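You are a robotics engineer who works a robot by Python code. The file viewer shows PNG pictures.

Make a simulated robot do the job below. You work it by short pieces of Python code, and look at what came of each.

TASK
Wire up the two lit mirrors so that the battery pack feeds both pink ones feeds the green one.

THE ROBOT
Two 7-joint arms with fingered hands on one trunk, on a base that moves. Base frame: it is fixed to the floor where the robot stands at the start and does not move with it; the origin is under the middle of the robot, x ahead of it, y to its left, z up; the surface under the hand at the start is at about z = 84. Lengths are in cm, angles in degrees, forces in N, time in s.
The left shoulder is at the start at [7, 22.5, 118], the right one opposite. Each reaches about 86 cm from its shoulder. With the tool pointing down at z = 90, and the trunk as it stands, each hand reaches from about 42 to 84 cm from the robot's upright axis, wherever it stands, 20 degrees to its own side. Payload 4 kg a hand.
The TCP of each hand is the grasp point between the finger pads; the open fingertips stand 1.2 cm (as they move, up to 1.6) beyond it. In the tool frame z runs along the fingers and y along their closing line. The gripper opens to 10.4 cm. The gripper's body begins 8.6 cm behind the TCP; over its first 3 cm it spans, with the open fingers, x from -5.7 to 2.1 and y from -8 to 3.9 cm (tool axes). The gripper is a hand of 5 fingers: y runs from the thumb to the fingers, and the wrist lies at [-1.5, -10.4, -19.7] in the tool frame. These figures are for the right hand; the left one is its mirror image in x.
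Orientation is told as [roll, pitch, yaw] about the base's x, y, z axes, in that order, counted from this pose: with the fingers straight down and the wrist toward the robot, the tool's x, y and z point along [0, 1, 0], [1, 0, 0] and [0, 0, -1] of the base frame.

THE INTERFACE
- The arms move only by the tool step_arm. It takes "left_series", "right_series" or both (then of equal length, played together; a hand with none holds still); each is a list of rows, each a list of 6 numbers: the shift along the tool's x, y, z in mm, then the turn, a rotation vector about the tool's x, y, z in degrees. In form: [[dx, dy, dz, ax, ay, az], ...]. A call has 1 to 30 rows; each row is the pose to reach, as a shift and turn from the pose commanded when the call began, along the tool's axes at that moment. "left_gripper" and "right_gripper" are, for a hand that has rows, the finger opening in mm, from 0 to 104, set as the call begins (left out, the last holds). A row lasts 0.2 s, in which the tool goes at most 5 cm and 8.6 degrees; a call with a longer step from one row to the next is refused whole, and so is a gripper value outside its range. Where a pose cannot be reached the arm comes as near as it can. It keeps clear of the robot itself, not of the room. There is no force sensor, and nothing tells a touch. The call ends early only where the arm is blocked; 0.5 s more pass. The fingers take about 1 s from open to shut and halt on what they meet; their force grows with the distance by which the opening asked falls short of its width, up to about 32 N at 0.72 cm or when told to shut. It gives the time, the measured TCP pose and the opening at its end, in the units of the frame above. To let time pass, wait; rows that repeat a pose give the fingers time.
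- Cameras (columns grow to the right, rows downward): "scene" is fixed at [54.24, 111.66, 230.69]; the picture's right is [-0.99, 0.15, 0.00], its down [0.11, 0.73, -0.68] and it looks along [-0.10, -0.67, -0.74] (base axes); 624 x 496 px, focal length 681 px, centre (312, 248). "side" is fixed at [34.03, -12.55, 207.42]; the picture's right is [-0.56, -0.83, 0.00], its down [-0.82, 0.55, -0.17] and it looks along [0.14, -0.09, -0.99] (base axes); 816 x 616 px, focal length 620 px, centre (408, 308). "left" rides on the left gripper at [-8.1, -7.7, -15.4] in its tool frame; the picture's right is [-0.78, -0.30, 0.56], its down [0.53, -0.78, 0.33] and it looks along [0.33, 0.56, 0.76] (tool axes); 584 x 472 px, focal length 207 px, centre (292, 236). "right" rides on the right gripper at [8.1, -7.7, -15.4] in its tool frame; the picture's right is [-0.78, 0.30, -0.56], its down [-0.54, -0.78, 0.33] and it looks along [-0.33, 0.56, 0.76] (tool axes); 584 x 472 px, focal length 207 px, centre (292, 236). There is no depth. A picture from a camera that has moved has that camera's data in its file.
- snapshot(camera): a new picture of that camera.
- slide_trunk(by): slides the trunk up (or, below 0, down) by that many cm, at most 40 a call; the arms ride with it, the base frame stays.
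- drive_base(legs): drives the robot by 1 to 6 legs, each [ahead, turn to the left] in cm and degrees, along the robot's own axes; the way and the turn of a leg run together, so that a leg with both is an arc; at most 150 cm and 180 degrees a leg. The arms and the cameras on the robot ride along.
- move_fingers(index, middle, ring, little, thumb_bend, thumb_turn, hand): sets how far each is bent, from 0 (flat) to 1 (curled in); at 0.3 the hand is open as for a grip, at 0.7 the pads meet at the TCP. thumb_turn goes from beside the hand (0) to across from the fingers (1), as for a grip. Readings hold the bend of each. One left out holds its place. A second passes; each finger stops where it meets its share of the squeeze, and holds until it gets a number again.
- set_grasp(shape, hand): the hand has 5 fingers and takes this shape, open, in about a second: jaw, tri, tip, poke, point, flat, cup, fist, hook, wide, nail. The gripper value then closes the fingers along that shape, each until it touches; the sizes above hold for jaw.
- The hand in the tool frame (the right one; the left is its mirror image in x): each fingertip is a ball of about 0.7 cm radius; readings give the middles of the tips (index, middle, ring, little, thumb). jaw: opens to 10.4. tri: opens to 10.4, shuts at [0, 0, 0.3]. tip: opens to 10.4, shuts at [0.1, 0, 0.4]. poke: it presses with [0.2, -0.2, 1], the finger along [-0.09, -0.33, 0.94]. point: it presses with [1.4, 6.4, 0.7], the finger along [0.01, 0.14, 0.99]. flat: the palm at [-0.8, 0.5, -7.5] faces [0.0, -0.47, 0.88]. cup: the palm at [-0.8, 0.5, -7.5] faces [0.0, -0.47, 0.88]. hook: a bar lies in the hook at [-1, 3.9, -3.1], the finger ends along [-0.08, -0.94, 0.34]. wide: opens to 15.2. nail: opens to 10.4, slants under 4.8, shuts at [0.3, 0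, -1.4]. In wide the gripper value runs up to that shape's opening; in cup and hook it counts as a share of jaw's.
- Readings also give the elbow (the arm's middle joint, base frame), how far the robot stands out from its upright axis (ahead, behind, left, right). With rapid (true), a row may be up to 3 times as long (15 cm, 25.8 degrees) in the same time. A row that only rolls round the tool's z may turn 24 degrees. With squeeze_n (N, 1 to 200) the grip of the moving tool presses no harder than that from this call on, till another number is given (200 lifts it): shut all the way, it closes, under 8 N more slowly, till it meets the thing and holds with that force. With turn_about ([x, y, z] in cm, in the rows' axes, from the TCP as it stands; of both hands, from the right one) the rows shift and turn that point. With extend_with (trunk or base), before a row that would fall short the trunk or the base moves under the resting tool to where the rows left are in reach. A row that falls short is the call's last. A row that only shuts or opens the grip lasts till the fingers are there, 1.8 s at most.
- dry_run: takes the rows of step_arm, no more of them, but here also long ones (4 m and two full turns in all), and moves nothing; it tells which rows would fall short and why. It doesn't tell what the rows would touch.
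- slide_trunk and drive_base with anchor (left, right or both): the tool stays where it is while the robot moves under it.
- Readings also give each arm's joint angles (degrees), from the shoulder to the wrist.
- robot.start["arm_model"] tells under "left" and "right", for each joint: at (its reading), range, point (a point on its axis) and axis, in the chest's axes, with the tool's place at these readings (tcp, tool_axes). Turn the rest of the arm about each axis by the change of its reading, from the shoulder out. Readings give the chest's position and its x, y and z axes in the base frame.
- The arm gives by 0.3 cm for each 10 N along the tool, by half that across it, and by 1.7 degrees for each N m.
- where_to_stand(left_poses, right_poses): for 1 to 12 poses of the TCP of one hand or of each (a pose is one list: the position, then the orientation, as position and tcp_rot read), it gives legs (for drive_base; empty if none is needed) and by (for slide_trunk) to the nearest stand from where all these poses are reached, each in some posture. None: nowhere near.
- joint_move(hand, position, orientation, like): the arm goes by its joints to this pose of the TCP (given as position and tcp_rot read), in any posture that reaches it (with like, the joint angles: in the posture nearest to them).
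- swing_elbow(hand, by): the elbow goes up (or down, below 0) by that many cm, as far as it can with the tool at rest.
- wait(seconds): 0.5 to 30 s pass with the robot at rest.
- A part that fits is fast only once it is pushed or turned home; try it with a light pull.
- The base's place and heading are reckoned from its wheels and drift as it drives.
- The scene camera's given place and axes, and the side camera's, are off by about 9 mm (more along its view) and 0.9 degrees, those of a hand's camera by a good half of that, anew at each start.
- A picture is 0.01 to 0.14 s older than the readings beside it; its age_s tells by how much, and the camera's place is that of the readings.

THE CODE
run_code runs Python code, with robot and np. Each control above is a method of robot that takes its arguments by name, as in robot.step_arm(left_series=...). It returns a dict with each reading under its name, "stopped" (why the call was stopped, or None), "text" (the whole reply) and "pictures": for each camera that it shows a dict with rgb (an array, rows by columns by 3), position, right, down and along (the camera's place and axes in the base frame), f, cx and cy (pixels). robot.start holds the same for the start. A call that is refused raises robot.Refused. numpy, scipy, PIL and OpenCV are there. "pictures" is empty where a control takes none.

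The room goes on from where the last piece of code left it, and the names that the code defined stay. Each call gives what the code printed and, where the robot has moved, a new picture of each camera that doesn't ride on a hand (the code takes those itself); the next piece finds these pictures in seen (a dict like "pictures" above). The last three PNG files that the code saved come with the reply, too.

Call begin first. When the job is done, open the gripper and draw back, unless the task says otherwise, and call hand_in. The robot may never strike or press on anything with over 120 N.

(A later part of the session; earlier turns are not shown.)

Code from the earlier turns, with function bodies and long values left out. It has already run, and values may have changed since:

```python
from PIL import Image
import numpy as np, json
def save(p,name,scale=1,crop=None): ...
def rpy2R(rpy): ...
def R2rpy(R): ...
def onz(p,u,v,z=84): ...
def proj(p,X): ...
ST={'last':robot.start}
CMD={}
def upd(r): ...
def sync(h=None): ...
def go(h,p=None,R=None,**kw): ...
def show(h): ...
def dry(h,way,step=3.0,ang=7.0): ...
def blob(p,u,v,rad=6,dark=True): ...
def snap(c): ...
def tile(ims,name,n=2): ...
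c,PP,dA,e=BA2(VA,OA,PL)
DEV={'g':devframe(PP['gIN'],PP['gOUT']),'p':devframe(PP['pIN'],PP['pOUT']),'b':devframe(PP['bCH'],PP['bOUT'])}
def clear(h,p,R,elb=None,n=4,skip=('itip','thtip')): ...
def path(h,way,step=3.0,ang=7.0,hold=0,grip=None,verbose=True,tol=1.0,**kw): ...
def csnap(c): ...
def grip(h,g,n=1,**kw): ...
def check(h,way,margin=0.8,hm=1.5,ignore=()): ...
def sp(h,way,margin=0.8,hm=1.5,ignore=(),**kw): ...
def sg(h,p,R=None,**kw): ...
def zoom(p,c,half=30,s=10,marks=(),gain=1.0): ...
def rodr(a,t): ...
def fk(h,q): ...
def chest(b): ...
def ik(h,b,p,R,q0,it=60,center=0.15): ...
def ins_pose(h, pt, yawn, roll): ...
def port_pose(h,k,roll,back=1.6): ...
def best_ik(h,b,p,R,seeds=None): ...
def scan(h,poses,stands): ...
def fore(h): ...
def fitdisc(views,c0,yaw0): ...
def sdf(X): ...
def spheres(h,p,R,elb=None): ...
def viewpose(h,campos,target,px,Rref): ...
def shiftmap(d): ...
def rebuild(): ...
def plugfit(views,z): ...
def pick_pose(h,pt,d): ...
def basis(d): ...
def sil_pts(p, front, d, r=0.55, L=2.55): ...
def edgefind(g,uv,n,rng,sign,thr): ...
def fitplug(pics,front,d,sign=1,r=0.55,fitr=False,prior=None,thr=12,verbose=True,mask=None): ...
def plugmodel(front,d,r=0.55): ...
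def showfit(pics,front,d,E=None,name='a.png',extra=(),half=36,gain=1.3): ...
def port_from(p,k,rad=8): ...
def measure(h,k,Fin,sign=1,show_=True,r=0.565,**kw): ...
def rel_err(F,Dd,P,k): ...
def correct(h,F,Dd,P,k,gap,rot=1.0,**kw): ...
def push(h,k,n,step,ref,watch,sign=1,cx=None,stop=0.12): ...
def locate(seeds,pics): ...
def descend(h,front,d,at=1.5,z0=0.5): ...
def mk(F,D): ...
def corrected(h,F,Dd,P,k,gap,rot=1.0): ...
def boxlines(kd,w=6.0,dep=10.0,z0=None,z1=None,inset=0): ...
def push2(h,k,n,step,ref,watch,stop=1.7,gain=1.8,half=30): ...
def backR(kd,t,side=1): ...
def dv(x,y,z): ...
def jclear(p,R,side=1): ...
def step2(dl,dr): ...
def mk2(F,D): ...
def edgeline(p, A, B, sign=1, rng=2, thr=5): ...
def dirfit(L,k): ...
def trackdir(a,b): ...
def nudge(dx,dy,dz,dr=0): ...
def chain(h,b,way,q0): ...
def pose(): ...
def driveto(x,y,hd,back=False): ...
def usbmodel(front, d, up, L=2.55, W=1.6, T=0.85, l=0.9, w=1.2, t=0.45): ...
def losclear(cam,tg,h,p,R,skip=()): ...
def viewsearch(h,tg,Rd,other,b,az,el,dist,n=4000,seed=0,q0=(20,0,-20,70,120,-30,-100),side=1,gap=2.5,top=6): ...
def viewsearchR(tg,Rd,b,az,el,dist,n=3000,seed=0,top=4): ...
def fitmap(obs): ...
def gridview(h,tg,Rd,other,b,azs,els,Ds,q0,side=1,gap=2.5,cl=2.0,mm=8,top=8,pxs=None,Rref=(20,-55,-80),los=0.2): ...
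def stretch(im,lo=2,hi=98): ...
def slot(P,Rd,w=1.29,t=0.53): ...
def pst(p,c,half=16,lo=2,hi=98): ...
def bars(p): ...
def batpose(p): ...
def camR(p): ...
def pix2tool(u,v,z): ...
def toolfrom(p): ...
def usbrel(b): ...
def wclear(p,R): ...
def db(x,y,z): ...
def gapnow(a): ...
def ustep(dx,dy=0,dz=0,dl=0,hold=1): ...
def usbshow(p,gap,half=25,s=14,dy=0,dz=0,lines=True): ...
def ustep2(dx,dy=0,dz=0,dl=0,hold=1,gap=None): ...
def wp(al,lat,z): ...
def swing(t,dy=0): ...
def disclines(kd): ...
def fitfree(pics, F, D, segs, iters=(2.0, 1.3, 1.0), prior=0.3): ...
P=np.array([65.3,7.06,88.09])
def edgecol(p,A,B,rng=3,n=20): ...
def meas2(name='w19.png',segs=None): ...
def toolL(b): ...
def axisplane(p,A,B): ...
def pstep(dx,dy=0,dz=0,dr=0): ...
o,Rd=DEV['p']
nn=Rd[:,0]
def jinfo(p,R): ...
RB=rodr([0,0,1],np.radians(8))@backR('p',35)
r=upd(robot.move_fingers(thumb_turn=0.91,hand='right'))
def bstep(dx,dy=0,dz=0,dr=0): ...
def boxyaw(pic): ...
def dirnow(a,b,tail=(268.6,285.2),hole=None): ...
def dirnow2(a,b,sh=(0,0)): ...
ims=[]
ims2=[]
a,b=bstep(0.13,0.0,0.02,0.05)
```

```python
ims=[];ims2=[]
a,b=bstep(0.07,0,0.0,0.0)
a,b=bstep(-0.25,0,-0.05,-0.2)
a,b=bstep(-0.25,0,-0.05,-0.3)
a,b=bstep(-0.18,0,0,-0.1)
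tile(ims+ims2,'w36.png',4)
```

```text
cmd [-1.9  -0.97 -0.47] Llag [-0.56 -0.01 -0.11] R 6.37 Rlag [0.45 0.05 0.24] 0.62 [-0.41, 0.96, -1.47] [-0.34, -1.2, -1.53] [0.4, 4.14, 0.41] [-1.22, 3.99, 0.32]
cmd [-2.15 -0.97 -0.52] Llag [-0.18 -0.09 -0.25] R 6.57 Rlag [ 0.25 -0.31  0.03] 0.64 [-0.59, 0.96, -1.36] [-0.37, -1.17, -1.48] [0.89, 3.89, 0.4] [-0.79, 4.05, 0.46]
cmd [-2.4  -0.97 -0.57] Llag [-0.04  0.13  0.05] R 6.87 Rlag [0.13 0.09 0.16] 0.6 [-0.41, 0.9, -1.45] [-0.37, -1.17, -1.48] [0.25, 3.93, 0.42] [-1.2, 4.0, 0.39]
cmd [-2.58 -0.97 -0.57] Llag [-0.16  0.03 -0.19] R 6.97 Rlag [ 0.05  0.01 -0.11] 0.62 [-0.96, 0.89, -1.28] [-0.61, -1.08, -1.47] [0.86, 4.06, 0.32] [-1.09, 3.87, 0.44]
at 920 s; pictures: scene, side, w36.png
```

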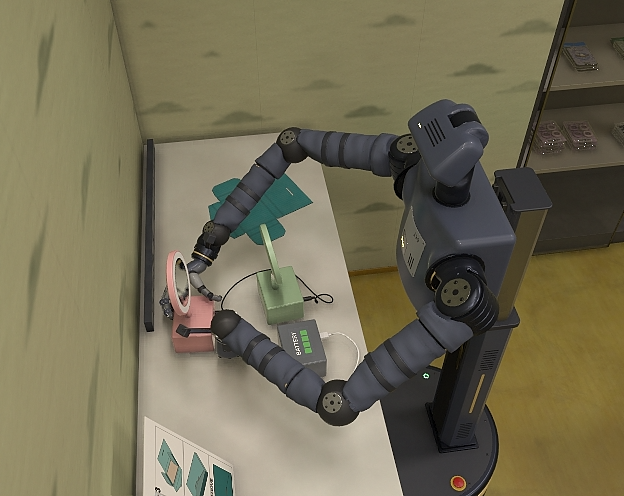

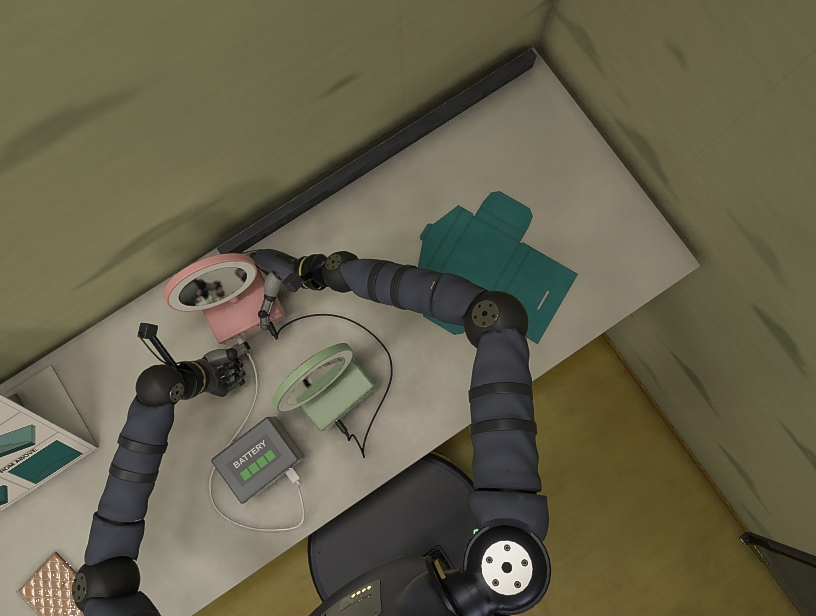

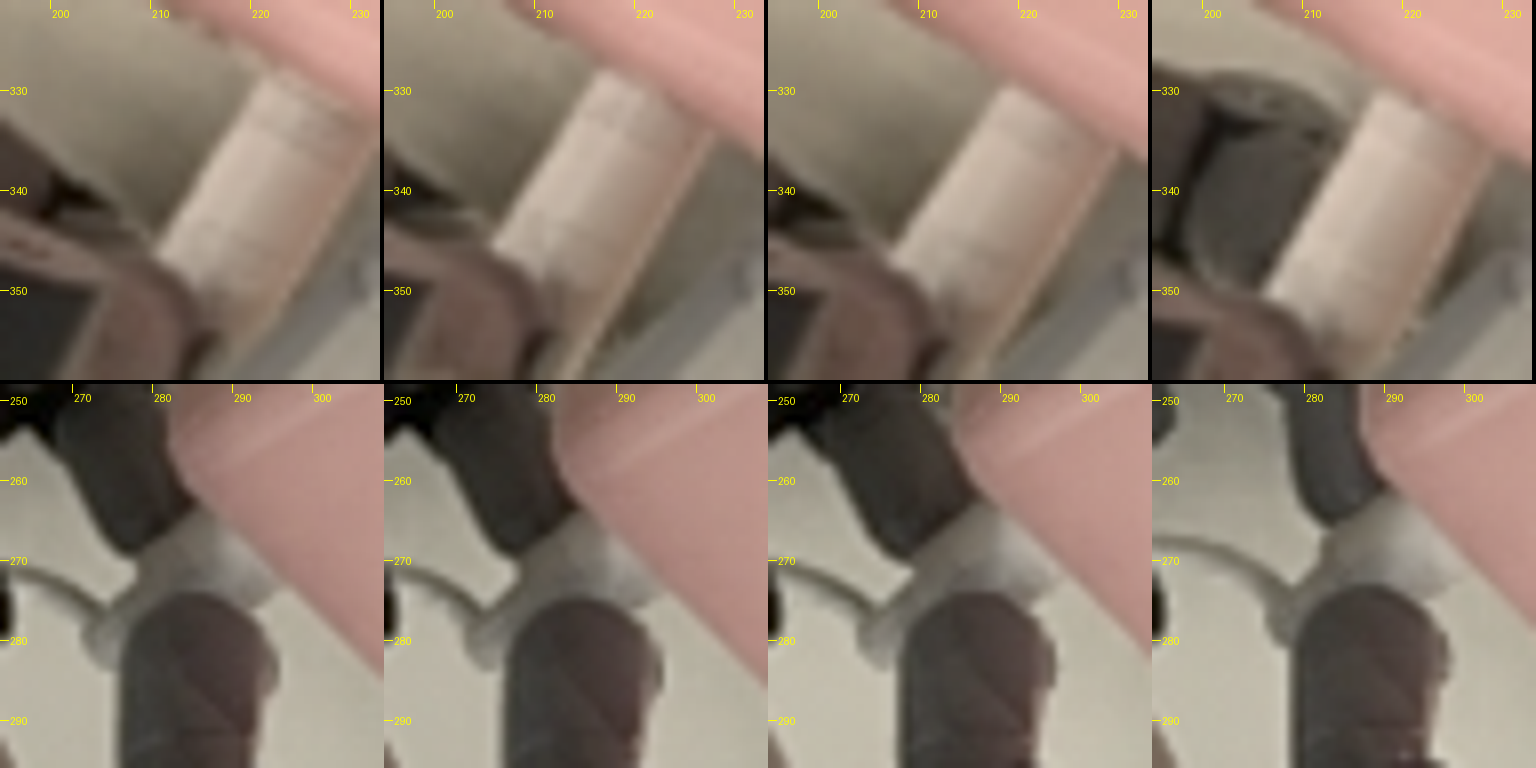

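```python
ims=[];ims2=[]
go('left',CMD['left'][0]+0.12*nn,verbose=False)
grip('left',12,3,squeeze_n=10)
Rl=CMD['left'][1]
go('left',CMD['left'][0]-0.15*Rl[:,1],verbose=False)
grip('left',19,3)
a,b=bstep(0,0,0,0)
way=[(CMD['left'][0]-2.2*Rl[:,2]-0.3*nn,Rl),(CMD['left'][0]-5*Rl[:,2]-2.0*nn,Rl)]
print(check('left',way,ignore=('table',)),[clear('left',p,R) for p,R in way])
path('left',way[:1],step=0.7,hold=1); a,b=bstep(0,0,0,0)
tile(ims+ims2,'w37.png',2)
```

```text
12 open 0.96 idx [-0.29, 1.19, -1.31] th [-0.5, -1.46, -1.53] mid [0.92, -0.3, -5.93] [0.74, 1.0, 1.0, 1.0, 0.5, 1.0]
19 open 1.91 idx [-0.26, 1.72, -1.31] th [-0.3, -1.71, -1.45] mid [0.83, -0.42, -4.64] [0.72, 0.93, 0.96, 0.97, 0.5, 1.0]
cmd [-2.46 -1.04 -0.43] Llag [-0.1   0.07  0.12] R 6.97 Rlag [ 0.06  0.04 -0.03] 1.91 [-0.26, 1.72, -1.31] [-0.3, -1.71, -1.45] [0.58, 3.98, 0.34] [-1.09, 3.87, 0.44]
((1.7, 'pbox', 'i2'), (np.float64(8.2), 'th2', 'th2'), np.True_) [[(1.8, 'table', 'i2'), (2.4, 'pbox', 'i2'), (4.7, 'pdisc', 'cam'), (8.2, 'bbox', 'palmL')], [(3.1, 'table', 'i2'), (4.8, 'pbox', 'th2'), (6.8, 'bbox', 'palmL'), (7.4, 'pdisc', 'cam')]]
left p [62.53  8.26 88.8 ] rpy [-2.5, 61.8, 83.3] err [-0.05  0.02  0.11] 0.2 open 1.91 elb [40.15, 43.26, 105.74] q [55.9, 20.9, -62.9, 78.7, 73.1, -76.9, 133.9] t 926.0
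cmd [-2.82  0.9   0.6 ] Llag [-0.06  0.01  0.11] R 6.97 Rlag [ 0.1   0.02 -0.03] 1.91 [-0.26, 1.72, -1.31] [-0.3, -1.71, -1.45] [0.65, 3.92, 0.43] [-1.09, 3.87, 0.44]
at 926 s; pictures: scene, side, w37.png
```

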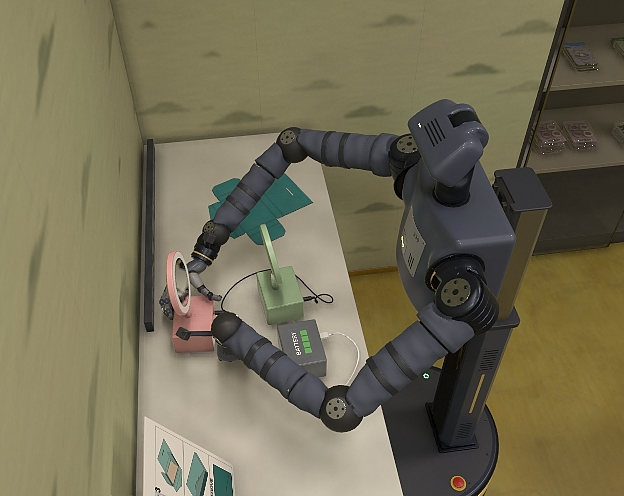

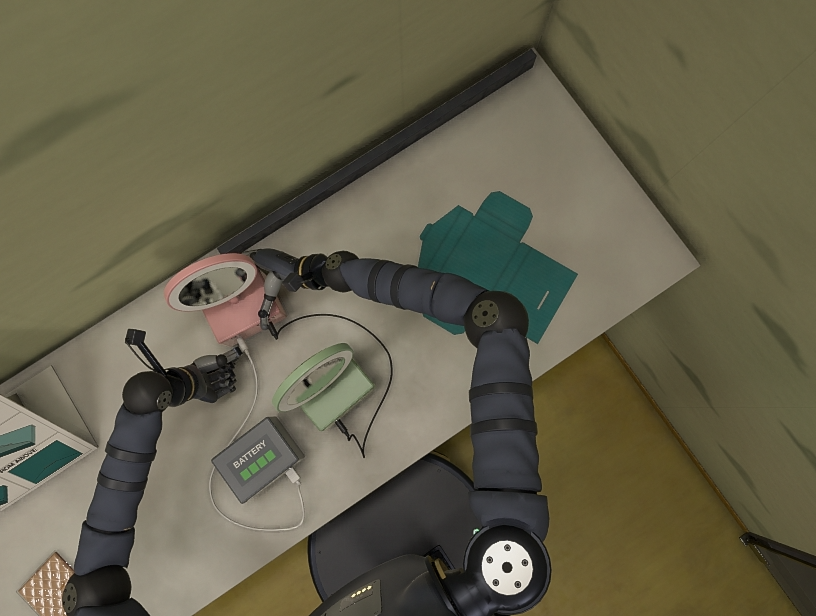

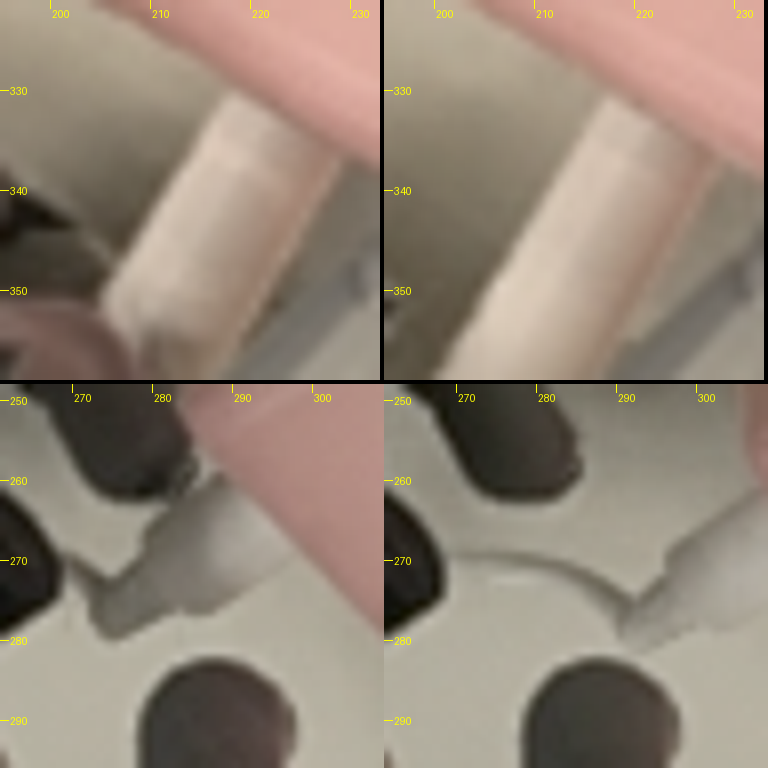

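```python
sp('left',[way[1],(np.array([56,19,97.]),rpy2R([0,40,50])),(np.array([53,24,102.]),rpy2R([0,0,0]))],step=2,hold=1)
go('right',o+Rd@[7.9,-1.8,2.2],RB,step=0.5,verbose=False)
path('right',[(o+Rd@[7.9,-7,2.4],RB),(o+Rd@[7.6,-11,3.0],RB),(o+Rd@[4.5,-13,4.5],RB)],step=1.5,hold=1)
a=csnap('right'); b=csnap('left'); save(a,'ub.png'); save(b,'ua.png')
tile([zoom(a,proj(a,P-1.0*nn),25,10,gain=1.2),zoom(a,proj(a,PP['pOUT']-1.0*nn),25,10,gain=1.5),zoom(b,proj(b,P-1.0*nn-3*Rd[:,1]),50,5,gain=1.2)],'w38.png',3)
```

```text
left p [ 52.91  23.94 102.02] rpy [0.1, -0.2, 0.0] err [-0.09 -0.06  0.02] 0.2 open 1.91 elb [37.69, 55.84, 117.27] q [76.8, 46.4, -77.4, 131.4, 48.0, -93.6, 81.1] t 930.2
right p [67.99 -9.47 92.66] rpy [55.1, -0.1, 2.3] err [-0.18  0.04  0.07] 0.1 open 11.5 elb [33.33, -36.44, 118.53] q [81.9, 51.8, -114.5, 77.6, 6.5, 21.8, 140.1] t 934.1
at 934 s; pictures: scene, side, ub.png, ua.png, w38.png
```

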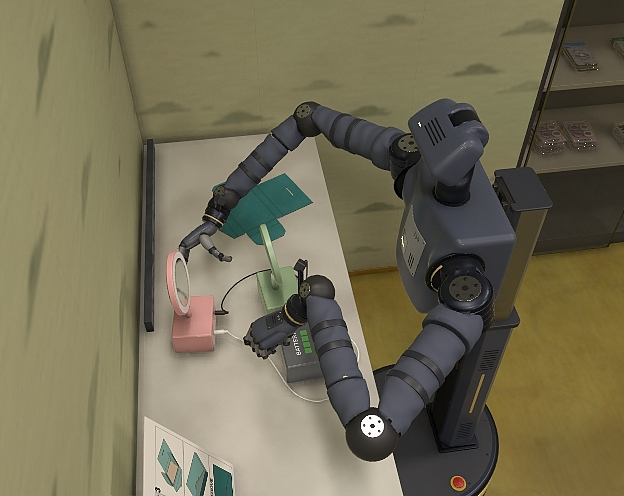

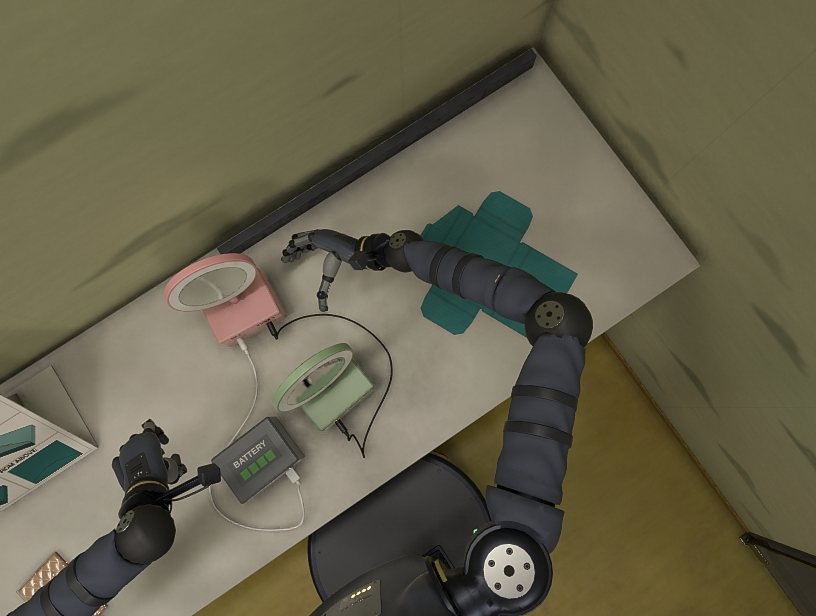

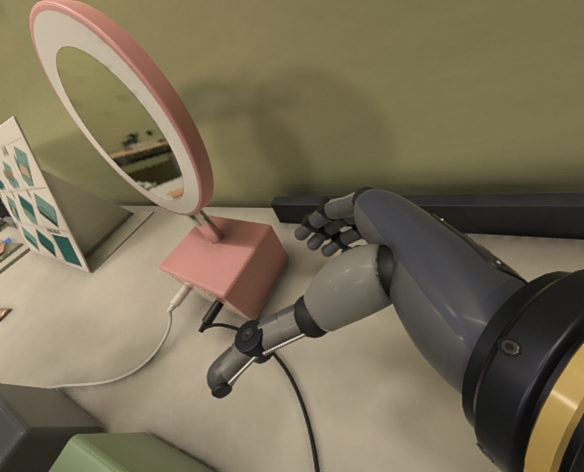

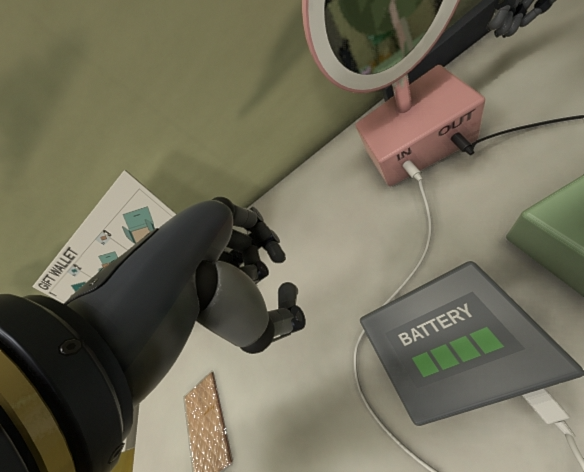

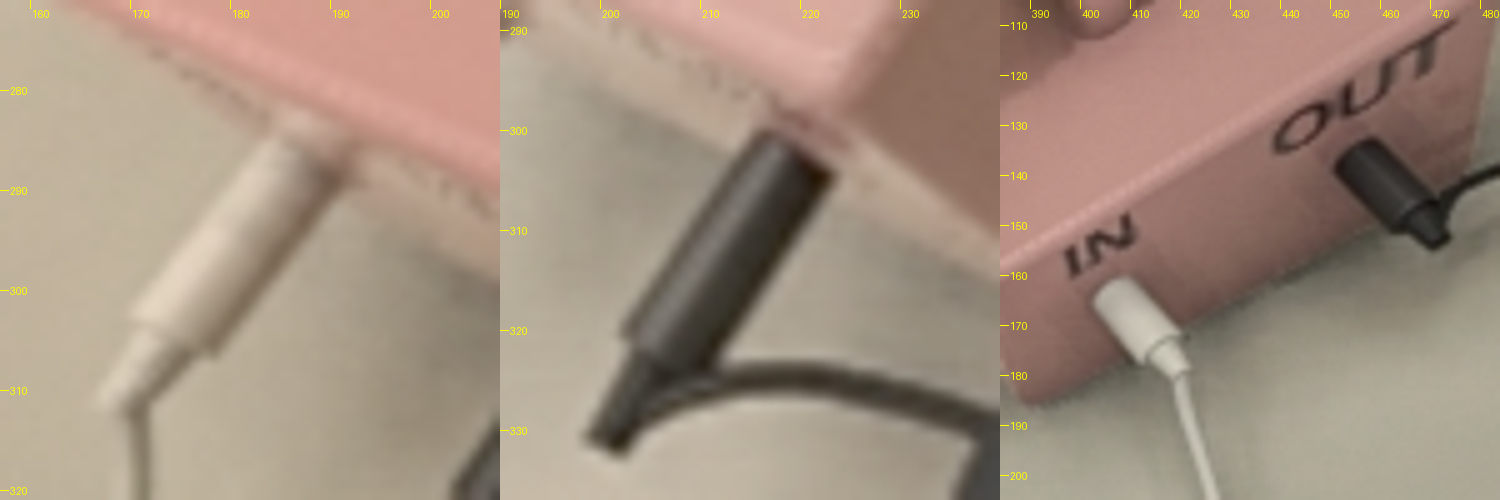

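```python
wr=[(np.array([66,-20,99.]),rpy2R([40,-5,0])),(np.array([58,-27,104.]),rpy2R([5,-20,0]))]
dry('right',wr); sp('right',wr,hold=1)
upd(robot.set_grasp(shape='jaw',hand='right')); upd(robot.set_grasp(shape='jaw',hand='left'))
grip('right',104,3,squeeze_n=200); grip('left',104,3,squeeze_n=200)
sg('left',np.array([55,26,105.]),[0,-15,0])
r=upd(robot.drive_base(legs=[[-24,0]])); sync(); print(r.get('stopped'),pose()); show('left'); show('right')
a=csnap('right'); b=csnap('left'); save(a,'ub.png'); save(b,'ua.png')
```

```text
right hand would fall short: row 7, 8, 9, 10, 11 (row 7: joint 3, 7 at its end (1 is at the shoulder); short by 0.8 cm and 3.0 degrees; another posture of the arm reaches the last pose; with extend_with the robot looks for a place from which the rows are in reach)
right fingertips at the last pose, as now bent (base frame): [[61.9, -26.4, 105.2], [61.9, -28.1, 104.9], [61.9, -29.8, 105.2], [61.7, -31.3, 106.2], [49.2, -23.9, 103.3]]
TEXT: ['right hand out of reach, approached as far as the arm can: row 7 (row 7: joint 3, 7 at its end (1 is at the shoulder); short by 0.9 cm and 3.0 degrees)']
right p [ 64.07 -21.83 100.26] rpy [31.2, -9.2, -0.5] err [ 6.07  5.17 -3.74] 28.2 open 11.5 elb [24.38, -41.33, 128.52] q [123.2, 66.5, -147.9, 97.7, -35.7, 10.8, 170.0] t 936.2
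Traceback (most recent call last):
  File "code265", line 2, in <module>
    dry('right',wr); sp('right',wr,hold=1)
                     ~~^^^^^^^^^^^^^^^^^^^
  File "code41", line 18, in sp
    return path(h,way,**kw)
  File "code22", line 16, in path
    show(h); sync(h); raise Short(h)
                      ^^^^^^^^^^^^^^
Short: right
at 936 s; pictures: scene, side
```

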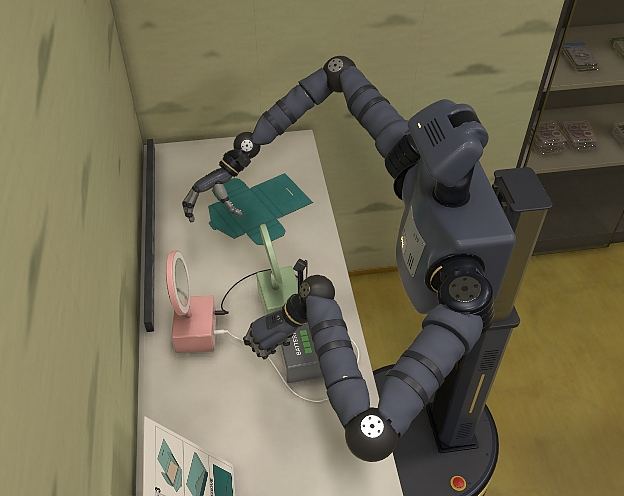

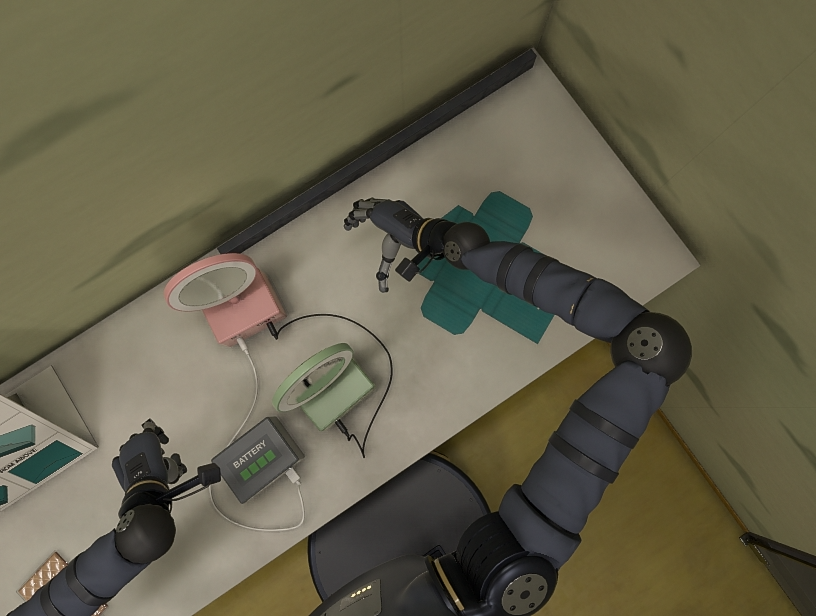

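```python
upd(robot.slide_trunk(by=17)); sync()
upd(robot.set_grasp(shape='jaw',hand='right')); upd(robot.set_grasp(shape='jaw',hand='left'))
grip('right',104,3,squeeze_n=200); grip('left',104,3,squeeze_n=200)
r=upd(robot.drive_base(legs=[[-26,0]])); sync(); print(r.get('stopped'),pose()); show('left'); show('right')
a=csnap('right'); b=csnap('left'); save(a,'ub.png'); save(b,'ua.png')
```

```text
104 open 10.17 idx [0.57, 5.89, 0.36] th [0.0, -5.99, 0.23] mid [-1.14, 5.9, 0.34] [0.3, 0.3, 0.3, 0.31, 0.3, 0.97]
104 open 9.68 idx [-0.66, 5.78, 0.29] th [0.0, -5.92, 0.22] mid [1.13, 5.9, 0.33] [0.3, 0.3, 0.3, 0.33, 0.34, 0.97]
None [-19.54  12.1   -1.7 ]
left p [ 27.62  24.3  118.86] rpy [0.0, 0.0, 0.1] err [0. 0. 0.] 0.0 open 9.68 elb [12.43, 56.55, 134.72] q [78.0, 46.4, -77.8, 131.3, 48.9, -93.5, 81.3] t 945.0
right p [ 38.83 -21.44 117.15] rpy [31.3, -9.0, -0.6] err [0. 0. 0.] 0.0 open 10.17 elb [-1.18, -41.1, 145.63] q [123.1, 66.7, -147.3, 97.7, -37.7, 11.2, 171.9] t 945.0
at 946 s; pictures: scene, side, ub.png, ua.png
```

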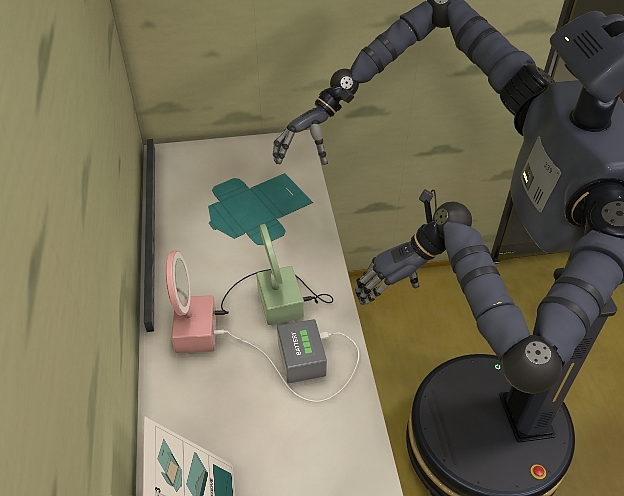

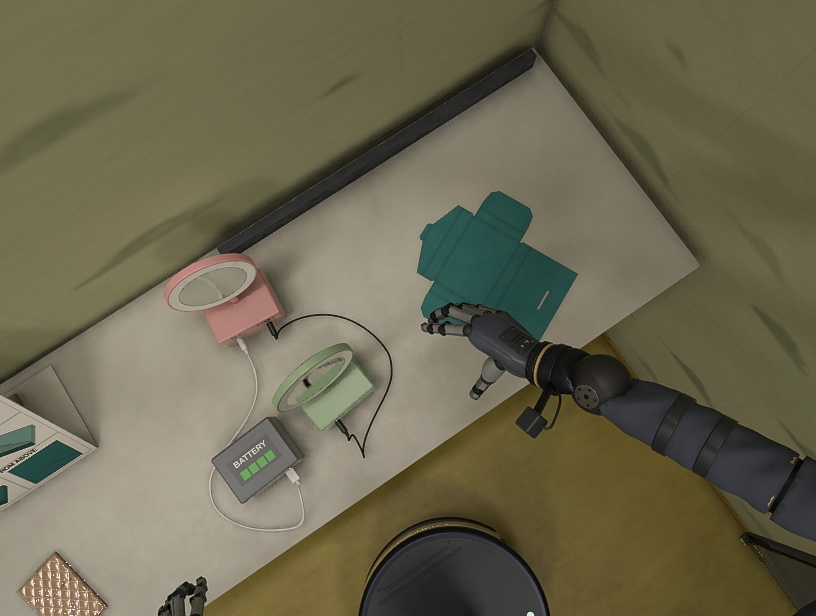

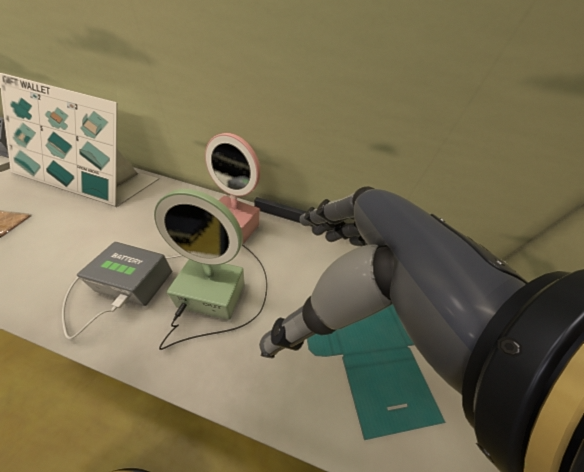

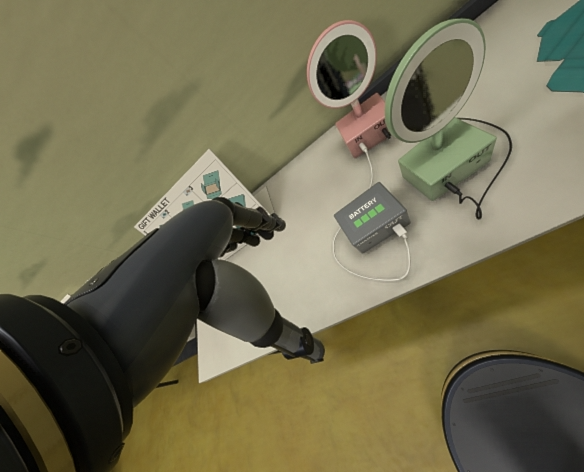

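```python
upd(robot.slide_trunk(by=-18)); sync()
wl=[(np.array([34,22,98.]),rpy2R([0,-40,-10]))]
r=dry('left',wl)
if 'every row' in r['text']: sp('left',wl,hold=1)
b=csnap('left'); a=csnap('right'); save(b,'ua.png')
s=snap('side')
tile([zoom(b,proj(b,PP['bOUT']+[0,3,0]),60,5,gain=1.5),zoom(b,proj(b,PP['gIN']+[0,-3,0]),60,5,gain=1.2)],'w39.png',2)
tile([zoom(s,(292,474),22,10,gain=1.2),zoom(s,(342,426),22,10,gain=1.2),zoom(s,(257,335),30,7,gain=1.2)],'w40.png',3)
```

```text
every row is in reach
left fingertips at the last pose, as now bent (base frame): [[38.5, 20.7, 101.6], [38.9, 22.3, 101.6], [39.0, 24.0, 101.9], [37.9, 25.7, 103.2], [29.7, 22.8, 94.1]]
left p [33.96 22.05 98.14] rpy [-0.1, -39.8, -10.2] err [-0.04  0.05  0.14] 0.3 open 9.68 elb [8.86, 57.77, 110.08] q [62.1, 49.6, -91.3, 130.2, -16.4, -72.5, 91.6] t 953.6
at 956 s; pictures: scene, side, ua.png, w39.png, w40.png
```

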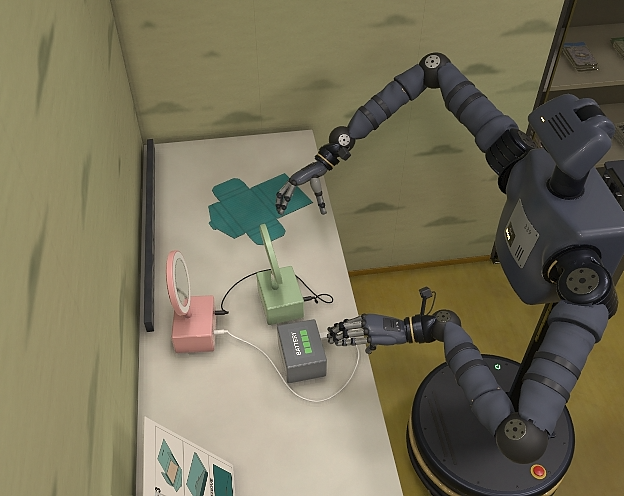

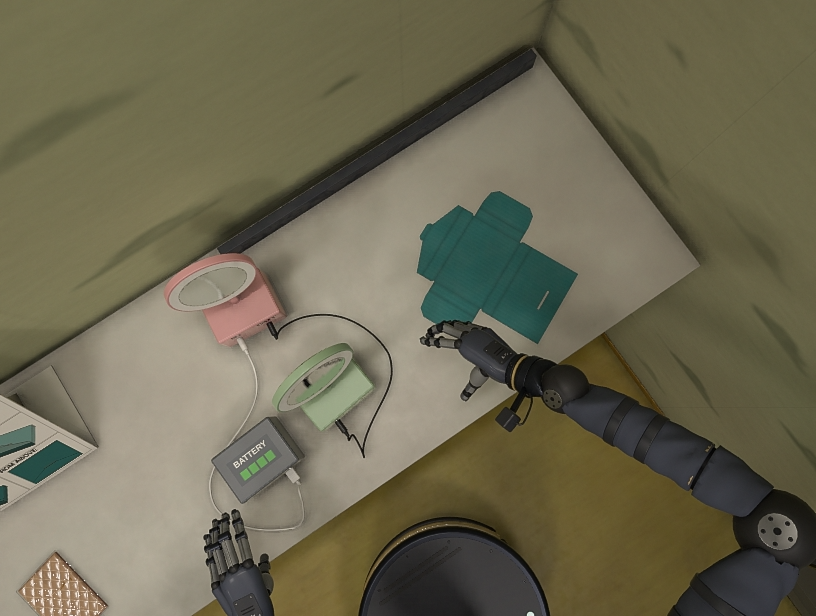

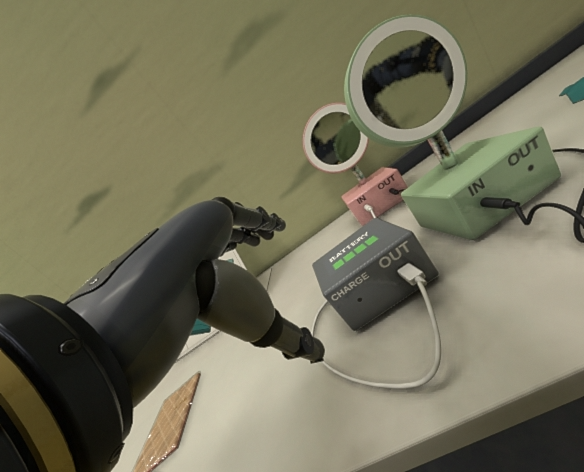

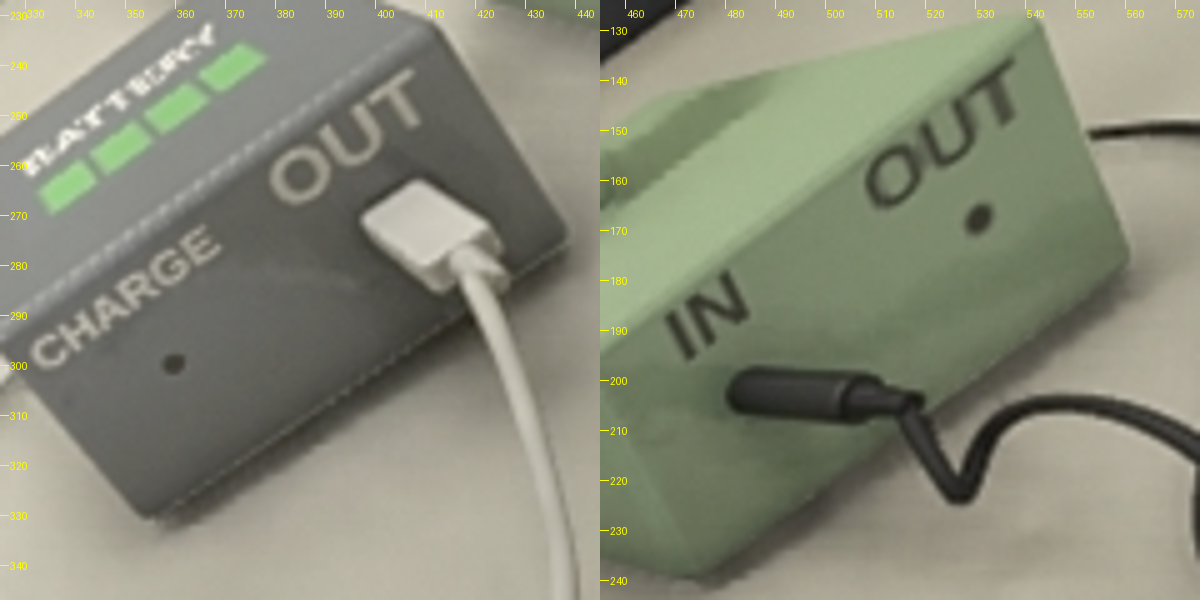

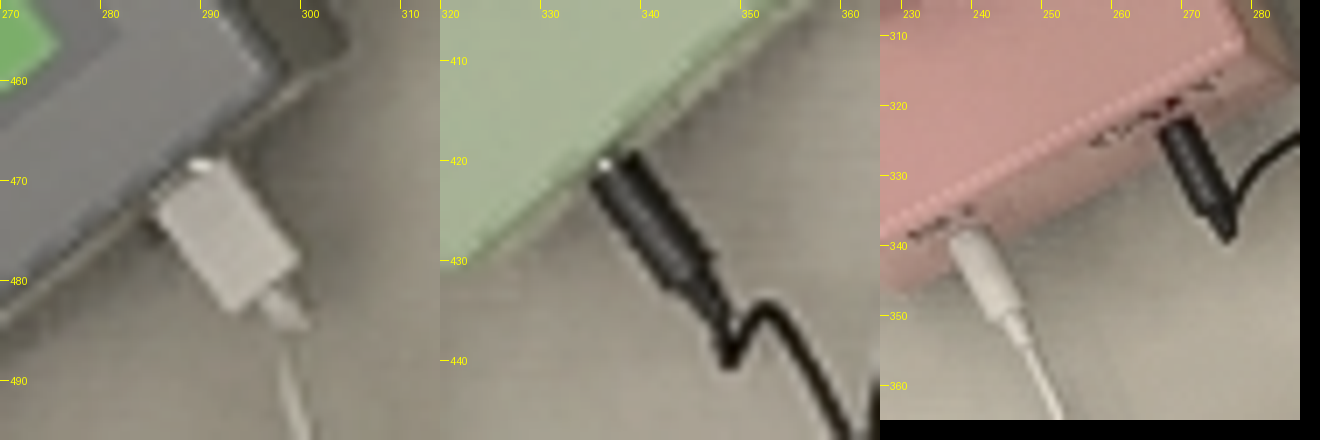

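```python
uc=blob(b,357.3,299.2,rad=6)+0.5; ug=blob(b,530.2,167,rad=7)+0.5
Xc,Xg=onz(b,*uc,88.05),onz(b,*ug,88.1); print(Xc,PP['bCH'],Xg,PP['gOUT'])
PP['bOUT']=Xc+6.42*np.array([np.sin(np.radians(3.6)),-np.cos(np.radians(3.6)),0]); PP['bCH']=Xc
dg=Xg-PP['gOUT']; PP['gIN']=PP['gIN']+dg; PP['gOUT']=Xg; rebuild()
bb=list(pose())+[ST['last']['chest position'][2]]
cands={}
for k,off in (('bOUT',[-0.5,11,15]),('gIN',[-0.7,10,17])):
    Rk=DEV[k[0]][1]; cam=PP[k]+Rk@np.array(off,float)
    for px in ((430,330),(450,260),(400,380)):
        for Rref in ([-60,0,0],[-40,-10,-20],[-30,0,0]):
            p,R=viewpose('left',cam,PP[k],px,Rref); q,e,m,el=ik('left',bb,p,R,ST['last']['left_joint angles'])
            print(k,px,p.round(1),R2rpy(R).round(0),clear('left',p,R,el,n=2,skip=()),round(e,1),round(m)); cands[(k,px,tuple(Rref))]=(p,R)
```

```text
[39.56 19.15 88.05] [38.85 19.21 88.05] [42.83 -6.15 88.1 ] [42.37 -6.68 88.1 ]
bOUT (430, 330) [47.2 20.9 86.3] [-39.  -2.   3.] [(-1.7, 'bbox', 'thtip'), (2.6, 'table', 'thtip')] 0.0 62
bOUT (430, 330) [49.5 18.2 88.4] [-36. -15. -16.] [(-2.7, 'bbox', 'thtip'), (4.4, 'table', 'thtip')] 0.0 30
bOUT (430, 330) [47.3 20.8 86.4] [-39.  -3.   2.] [(-1.8, 'bbox', 'thtip'), (2.7, 'table', 'thtip')] 0.0 62
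bOUT (450, 260) [43.7 23.8 84.8] [-28.   8.  -1.] [(1.0, 'bbox', 'itip'), (1.0, 'table', 'itip')] 0.0 63
bOUT (450, 260) [47.8 21.9 86.5] [-24.  -5. -20.] [(-0.8, 'bbox', 'itip'), (2.9, 'table', 'thtip')] 0.0 6
bOUT (450, 260) [44.5 23.6 85. ] [-28.   6.  -4.] [(0.6, 'bbox', 'itip'), (1.3, 'table', 'itip')] 0.0 63
bOUT (400, 380) [49.1 18.3 88.1] [-50.  -8.   6.] [(-3.3, 'bbox', 'thtip'), (3.3, 'table', 'l')] 0.0 60
bOUT (400, 380) [50.1 15.3 90.4] [-48. -21. -13.] [(-1.6, 'bbox', 'th2'), (5.8, 'table', 'th2')] 0.0 49
bOUT (400, 380) [49.  18.4 88. ] [-50.  -8.   6.] [(-3.4, 'bbox', 'thtip'), (3.2, 'table', 'l')] 0.0 60
gIN (430, 330) [49.6  9.1 88.1] [-33.  -2.   3.] [(-1.1, 'bbox', 'th2'), (4.5, 'table', 'thtip')] 0.0 43
gIN (430, 330) [52.   6.2 90. ] [-30. -14. -18.] [(0.5, 'bbox', 'th2'), (2.0, 'gbox', 'itip')] 0.0 16
gIN (430, 330) [49.7  9.  88.2] [-33.  -3.   2.] [(-1.1, 'bbox', 'th2'), (4.6, 'table', 'thtip')] 0.0 43
gIN (450, 260) [46.  12.2 86.9] [-22.   9.   1.] [(-3.1, 'bbox', 'thtip'), (3.1, 'table', 'itip')] 0.0 44
gIN (450, 260) [50.2 10.1 88.4] [-19.  -3. -20.] [(-1.4, 'bbox', 'th2'), (4.9, 'gbox', 'i2')] 0.0 40
gIN (450, 260) [46.8 11.9 87.1] [-22.   7.  -3.] [(-2.9, 'bbox', 'thtip'), (3.4, 'table', 'itip')] 0.0 44
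gIN (400, 380) [51.5  6.3 89.7] [-44.  -9.   5.] [(-0.8, 'bbox', 'lt'), (2.7, 'gbox', 'thtip')] 0.0 41
gIN (400, 380) [52.5  3.1 91.7] [-42. -19. -15.] [(0.3, 'gbox', 'thtip'), (2.0, 'bbox', 'palm2')] 0.0 35
gIN (400, 380) [51.5  6.4 89.6] [-44.  -8.   5.] [(-0.9, 'bbox', 'lt'), (2.7, 'gbox', 'thtip')] 0.0 41
at 956 s; pictures: none, as the robot has not moved
```

```python
sel={}
for k,off in (('bOUT',[-0.6,12,24]),('gIN',[-0.7,15,24])):
    Rk=DEV[k[0]][1]; cam=PP[k]+Rk@np.array(off,float); best=None
    for px in ((430,330),(470,260),(400,380),(480,340)):
        for Rref in ([-60,0,0],[-40,-10,-20],[-30,0,10]):
            p,R=viewpose('left',cam,PP[k],px,Rref); q,e,m,el=ik('left',bb,p,R,ST['last']['left_joint angles']); c=clear('left',p,R,el,n=2,skip=())
            if e<0.2 and m>25 and (best is None or c[0][0]>best[0]): best=(c[0][0],p,R,px,c,m)
    sel[k]=best; print(k,best[1].round(1),R2rpy(best[2]).round(0),best[3:])
wl=[(np.array([38,24,103.]),rpy2R([-10,-25,-5])),sel['bOUT'][1:3],sel['gIN'][1:3]]
print(check('left',wl)); r=dry('left',wl)
```

```text
bOUT [42.7 29.1 94.1] [-15.  10.   6.] ((470, 260), [(7.2, 'bbox', 'itip'), (10.3, 'table', 'itip')], np.float64(51.031929149962075))
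gIN [53.2 12.6 97.9] [-26. -18. -16.] ((480, 340), [(6.5, 'bbox', 'thtip'), (8.8, 'gdisc', 'itip')], np.float64(49.85668030227036))
((5.8, 'bbox', 'i2'), (np.float64(35.6), 'cam', 'cam'), np.True_)
every row is in reach
left fingertips at the last pose, as now bent (base frame): [[58.4, 10.5, 99.7], [59.0, 11.8, 98.9], [59.6, 13.4, 98.5], [59.7, 15.7, 99.5], [47.8, 14.1, 96.0]]
at 958 s; pictures: scene, side
```

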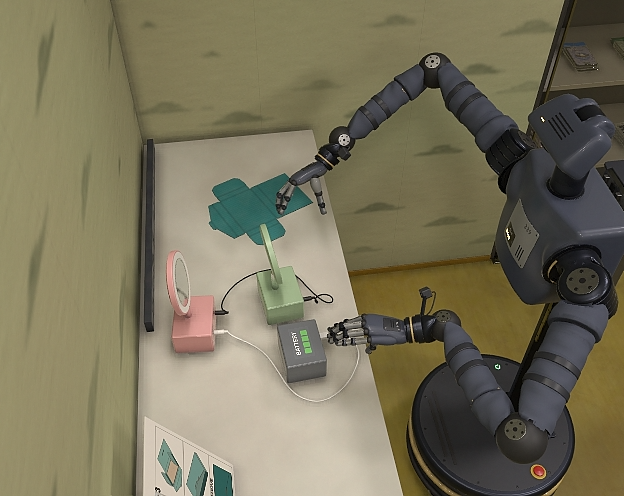

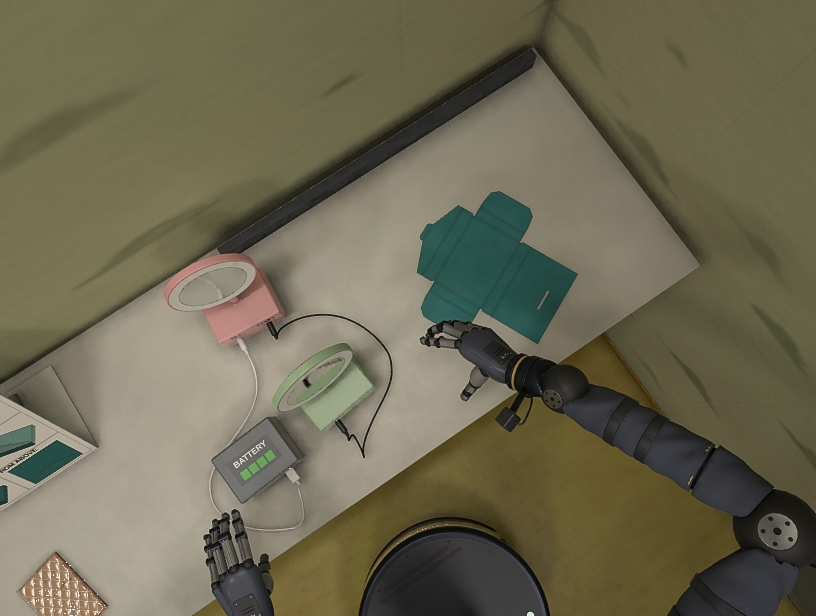

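```python
sp('left',wl[:2],hold=1); v1=csnap('left')
sp('left',[(np.array([46,24,100.]),rpy2R([-20,-3,-4])),sel['gIN'][1:3]],hold=1); v2=csnap('left')
tile([zoom(v1,proj(v1,PP['bOUT']-[1,0,0]),28,11,gain=1.4),zoom(v2,proj(v2,PP['gIN']-[1,0,0]),28,11,gain=1.3)],'w41.png',2)
sp('left',[(np.array([44,24,103.]),rpy2R([-15,-10,-5])),(np.array([30,28,103.]),rpy2R([0,-15,0]))],hold=1)
```

```text
left p [42.82 29.17 94.14] rpy [-15.6, 10.1, 5.8] err [0.16 0.06 0.06] 0.3 open 9.68 elb [12.26, 56.23, 116.23] q [78.3, 46.2, -85.0, 91.4, 66.4, -60.1, 63.2] t 962.2
left p [53.42 12.78 97.88] rpy [-25.8, -17.5, -15.5] err [0.27 0.16 0.03] 0.2 open 9.68 elb [17.6, 46.49, 113.35] q [74.8, 26.2, -82.0, 69.3, 67.7, -27.0, 39.3] t 965.3
left p [ 30.02  28.06 103.14] rpy [-0.3, -15.0, 0.2] err [0.02 0.06 0.14] 0.3 open 9.68 elb [8.39, 60.49, 118.54] q [82.1, 56.1, -85.3, 137.2, 34.0, -85.0, 83.9] t 969.1
at 969 s; pictures: scene, side, w41.png
```

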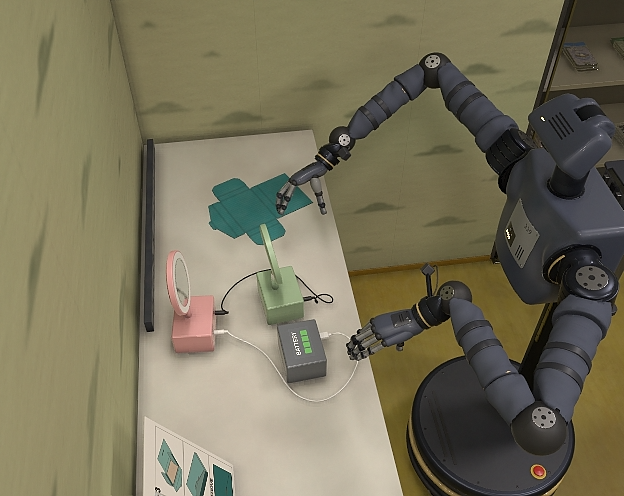

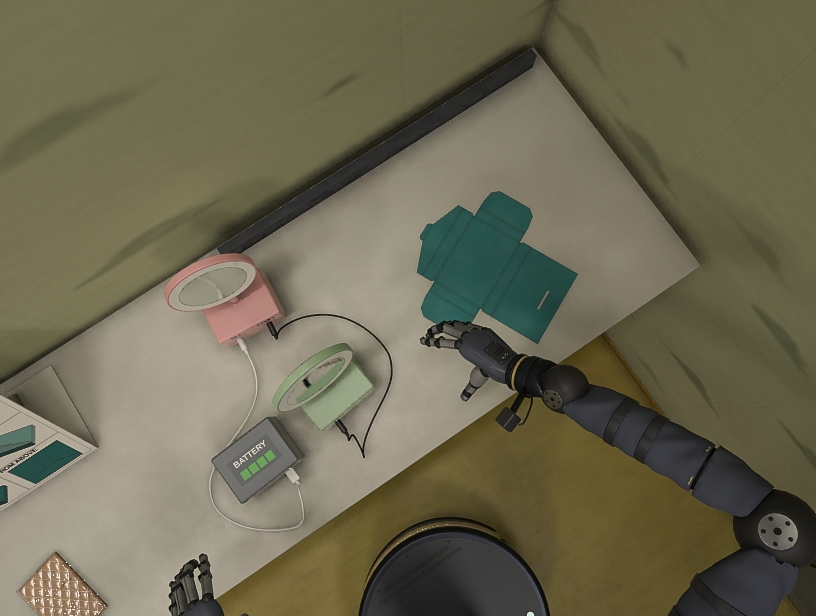

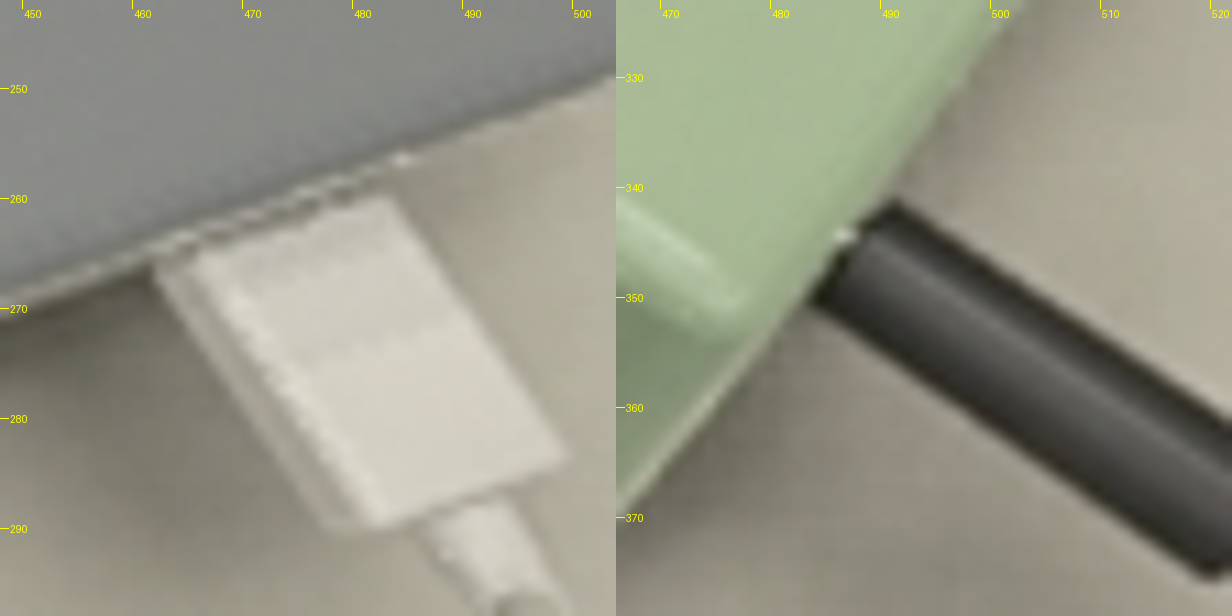

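```python
upd(robot.slide_trunk(by=14)); sync()
upd(robot.wait(seconds=4))
s=snap('side'); s0=robot.start['pictures']['side']['rgb'] if 'side' in robot.start.get('pictures',{}) else None
if s0 is not None:
    tile([Image.fromarray(s0).crop((0,160,620,616)),Image.fromarray(s['rgb']).crop((0,160,620,616))],'final.png',2)
show('left'); show('right')
```

```text
left p [ 29.98  28.07 117.23] rpy [-0.3, -15.0, 0.2] err [-0.06  0.06  0.17] 0.1 open 9.68 elb [8.71, 60.0, 132.69] q [81.9, 55.9, -85.2, 137.1, 33.9, -85.0, 83.8] t 978.0
right p [ 38.5  -21.5  113.29] rpy [31.3, -9.3, -0.6] err [-0.01  0.01  0.08] 0.0 open 10.17 elb [-1.18, -40.87, 141.37] q [122.8, 66.8, -147.0, 97.7, -38.1, 11.2, 172.2] t 978.0
at 979 s; pictures: scene, side, final.png
```

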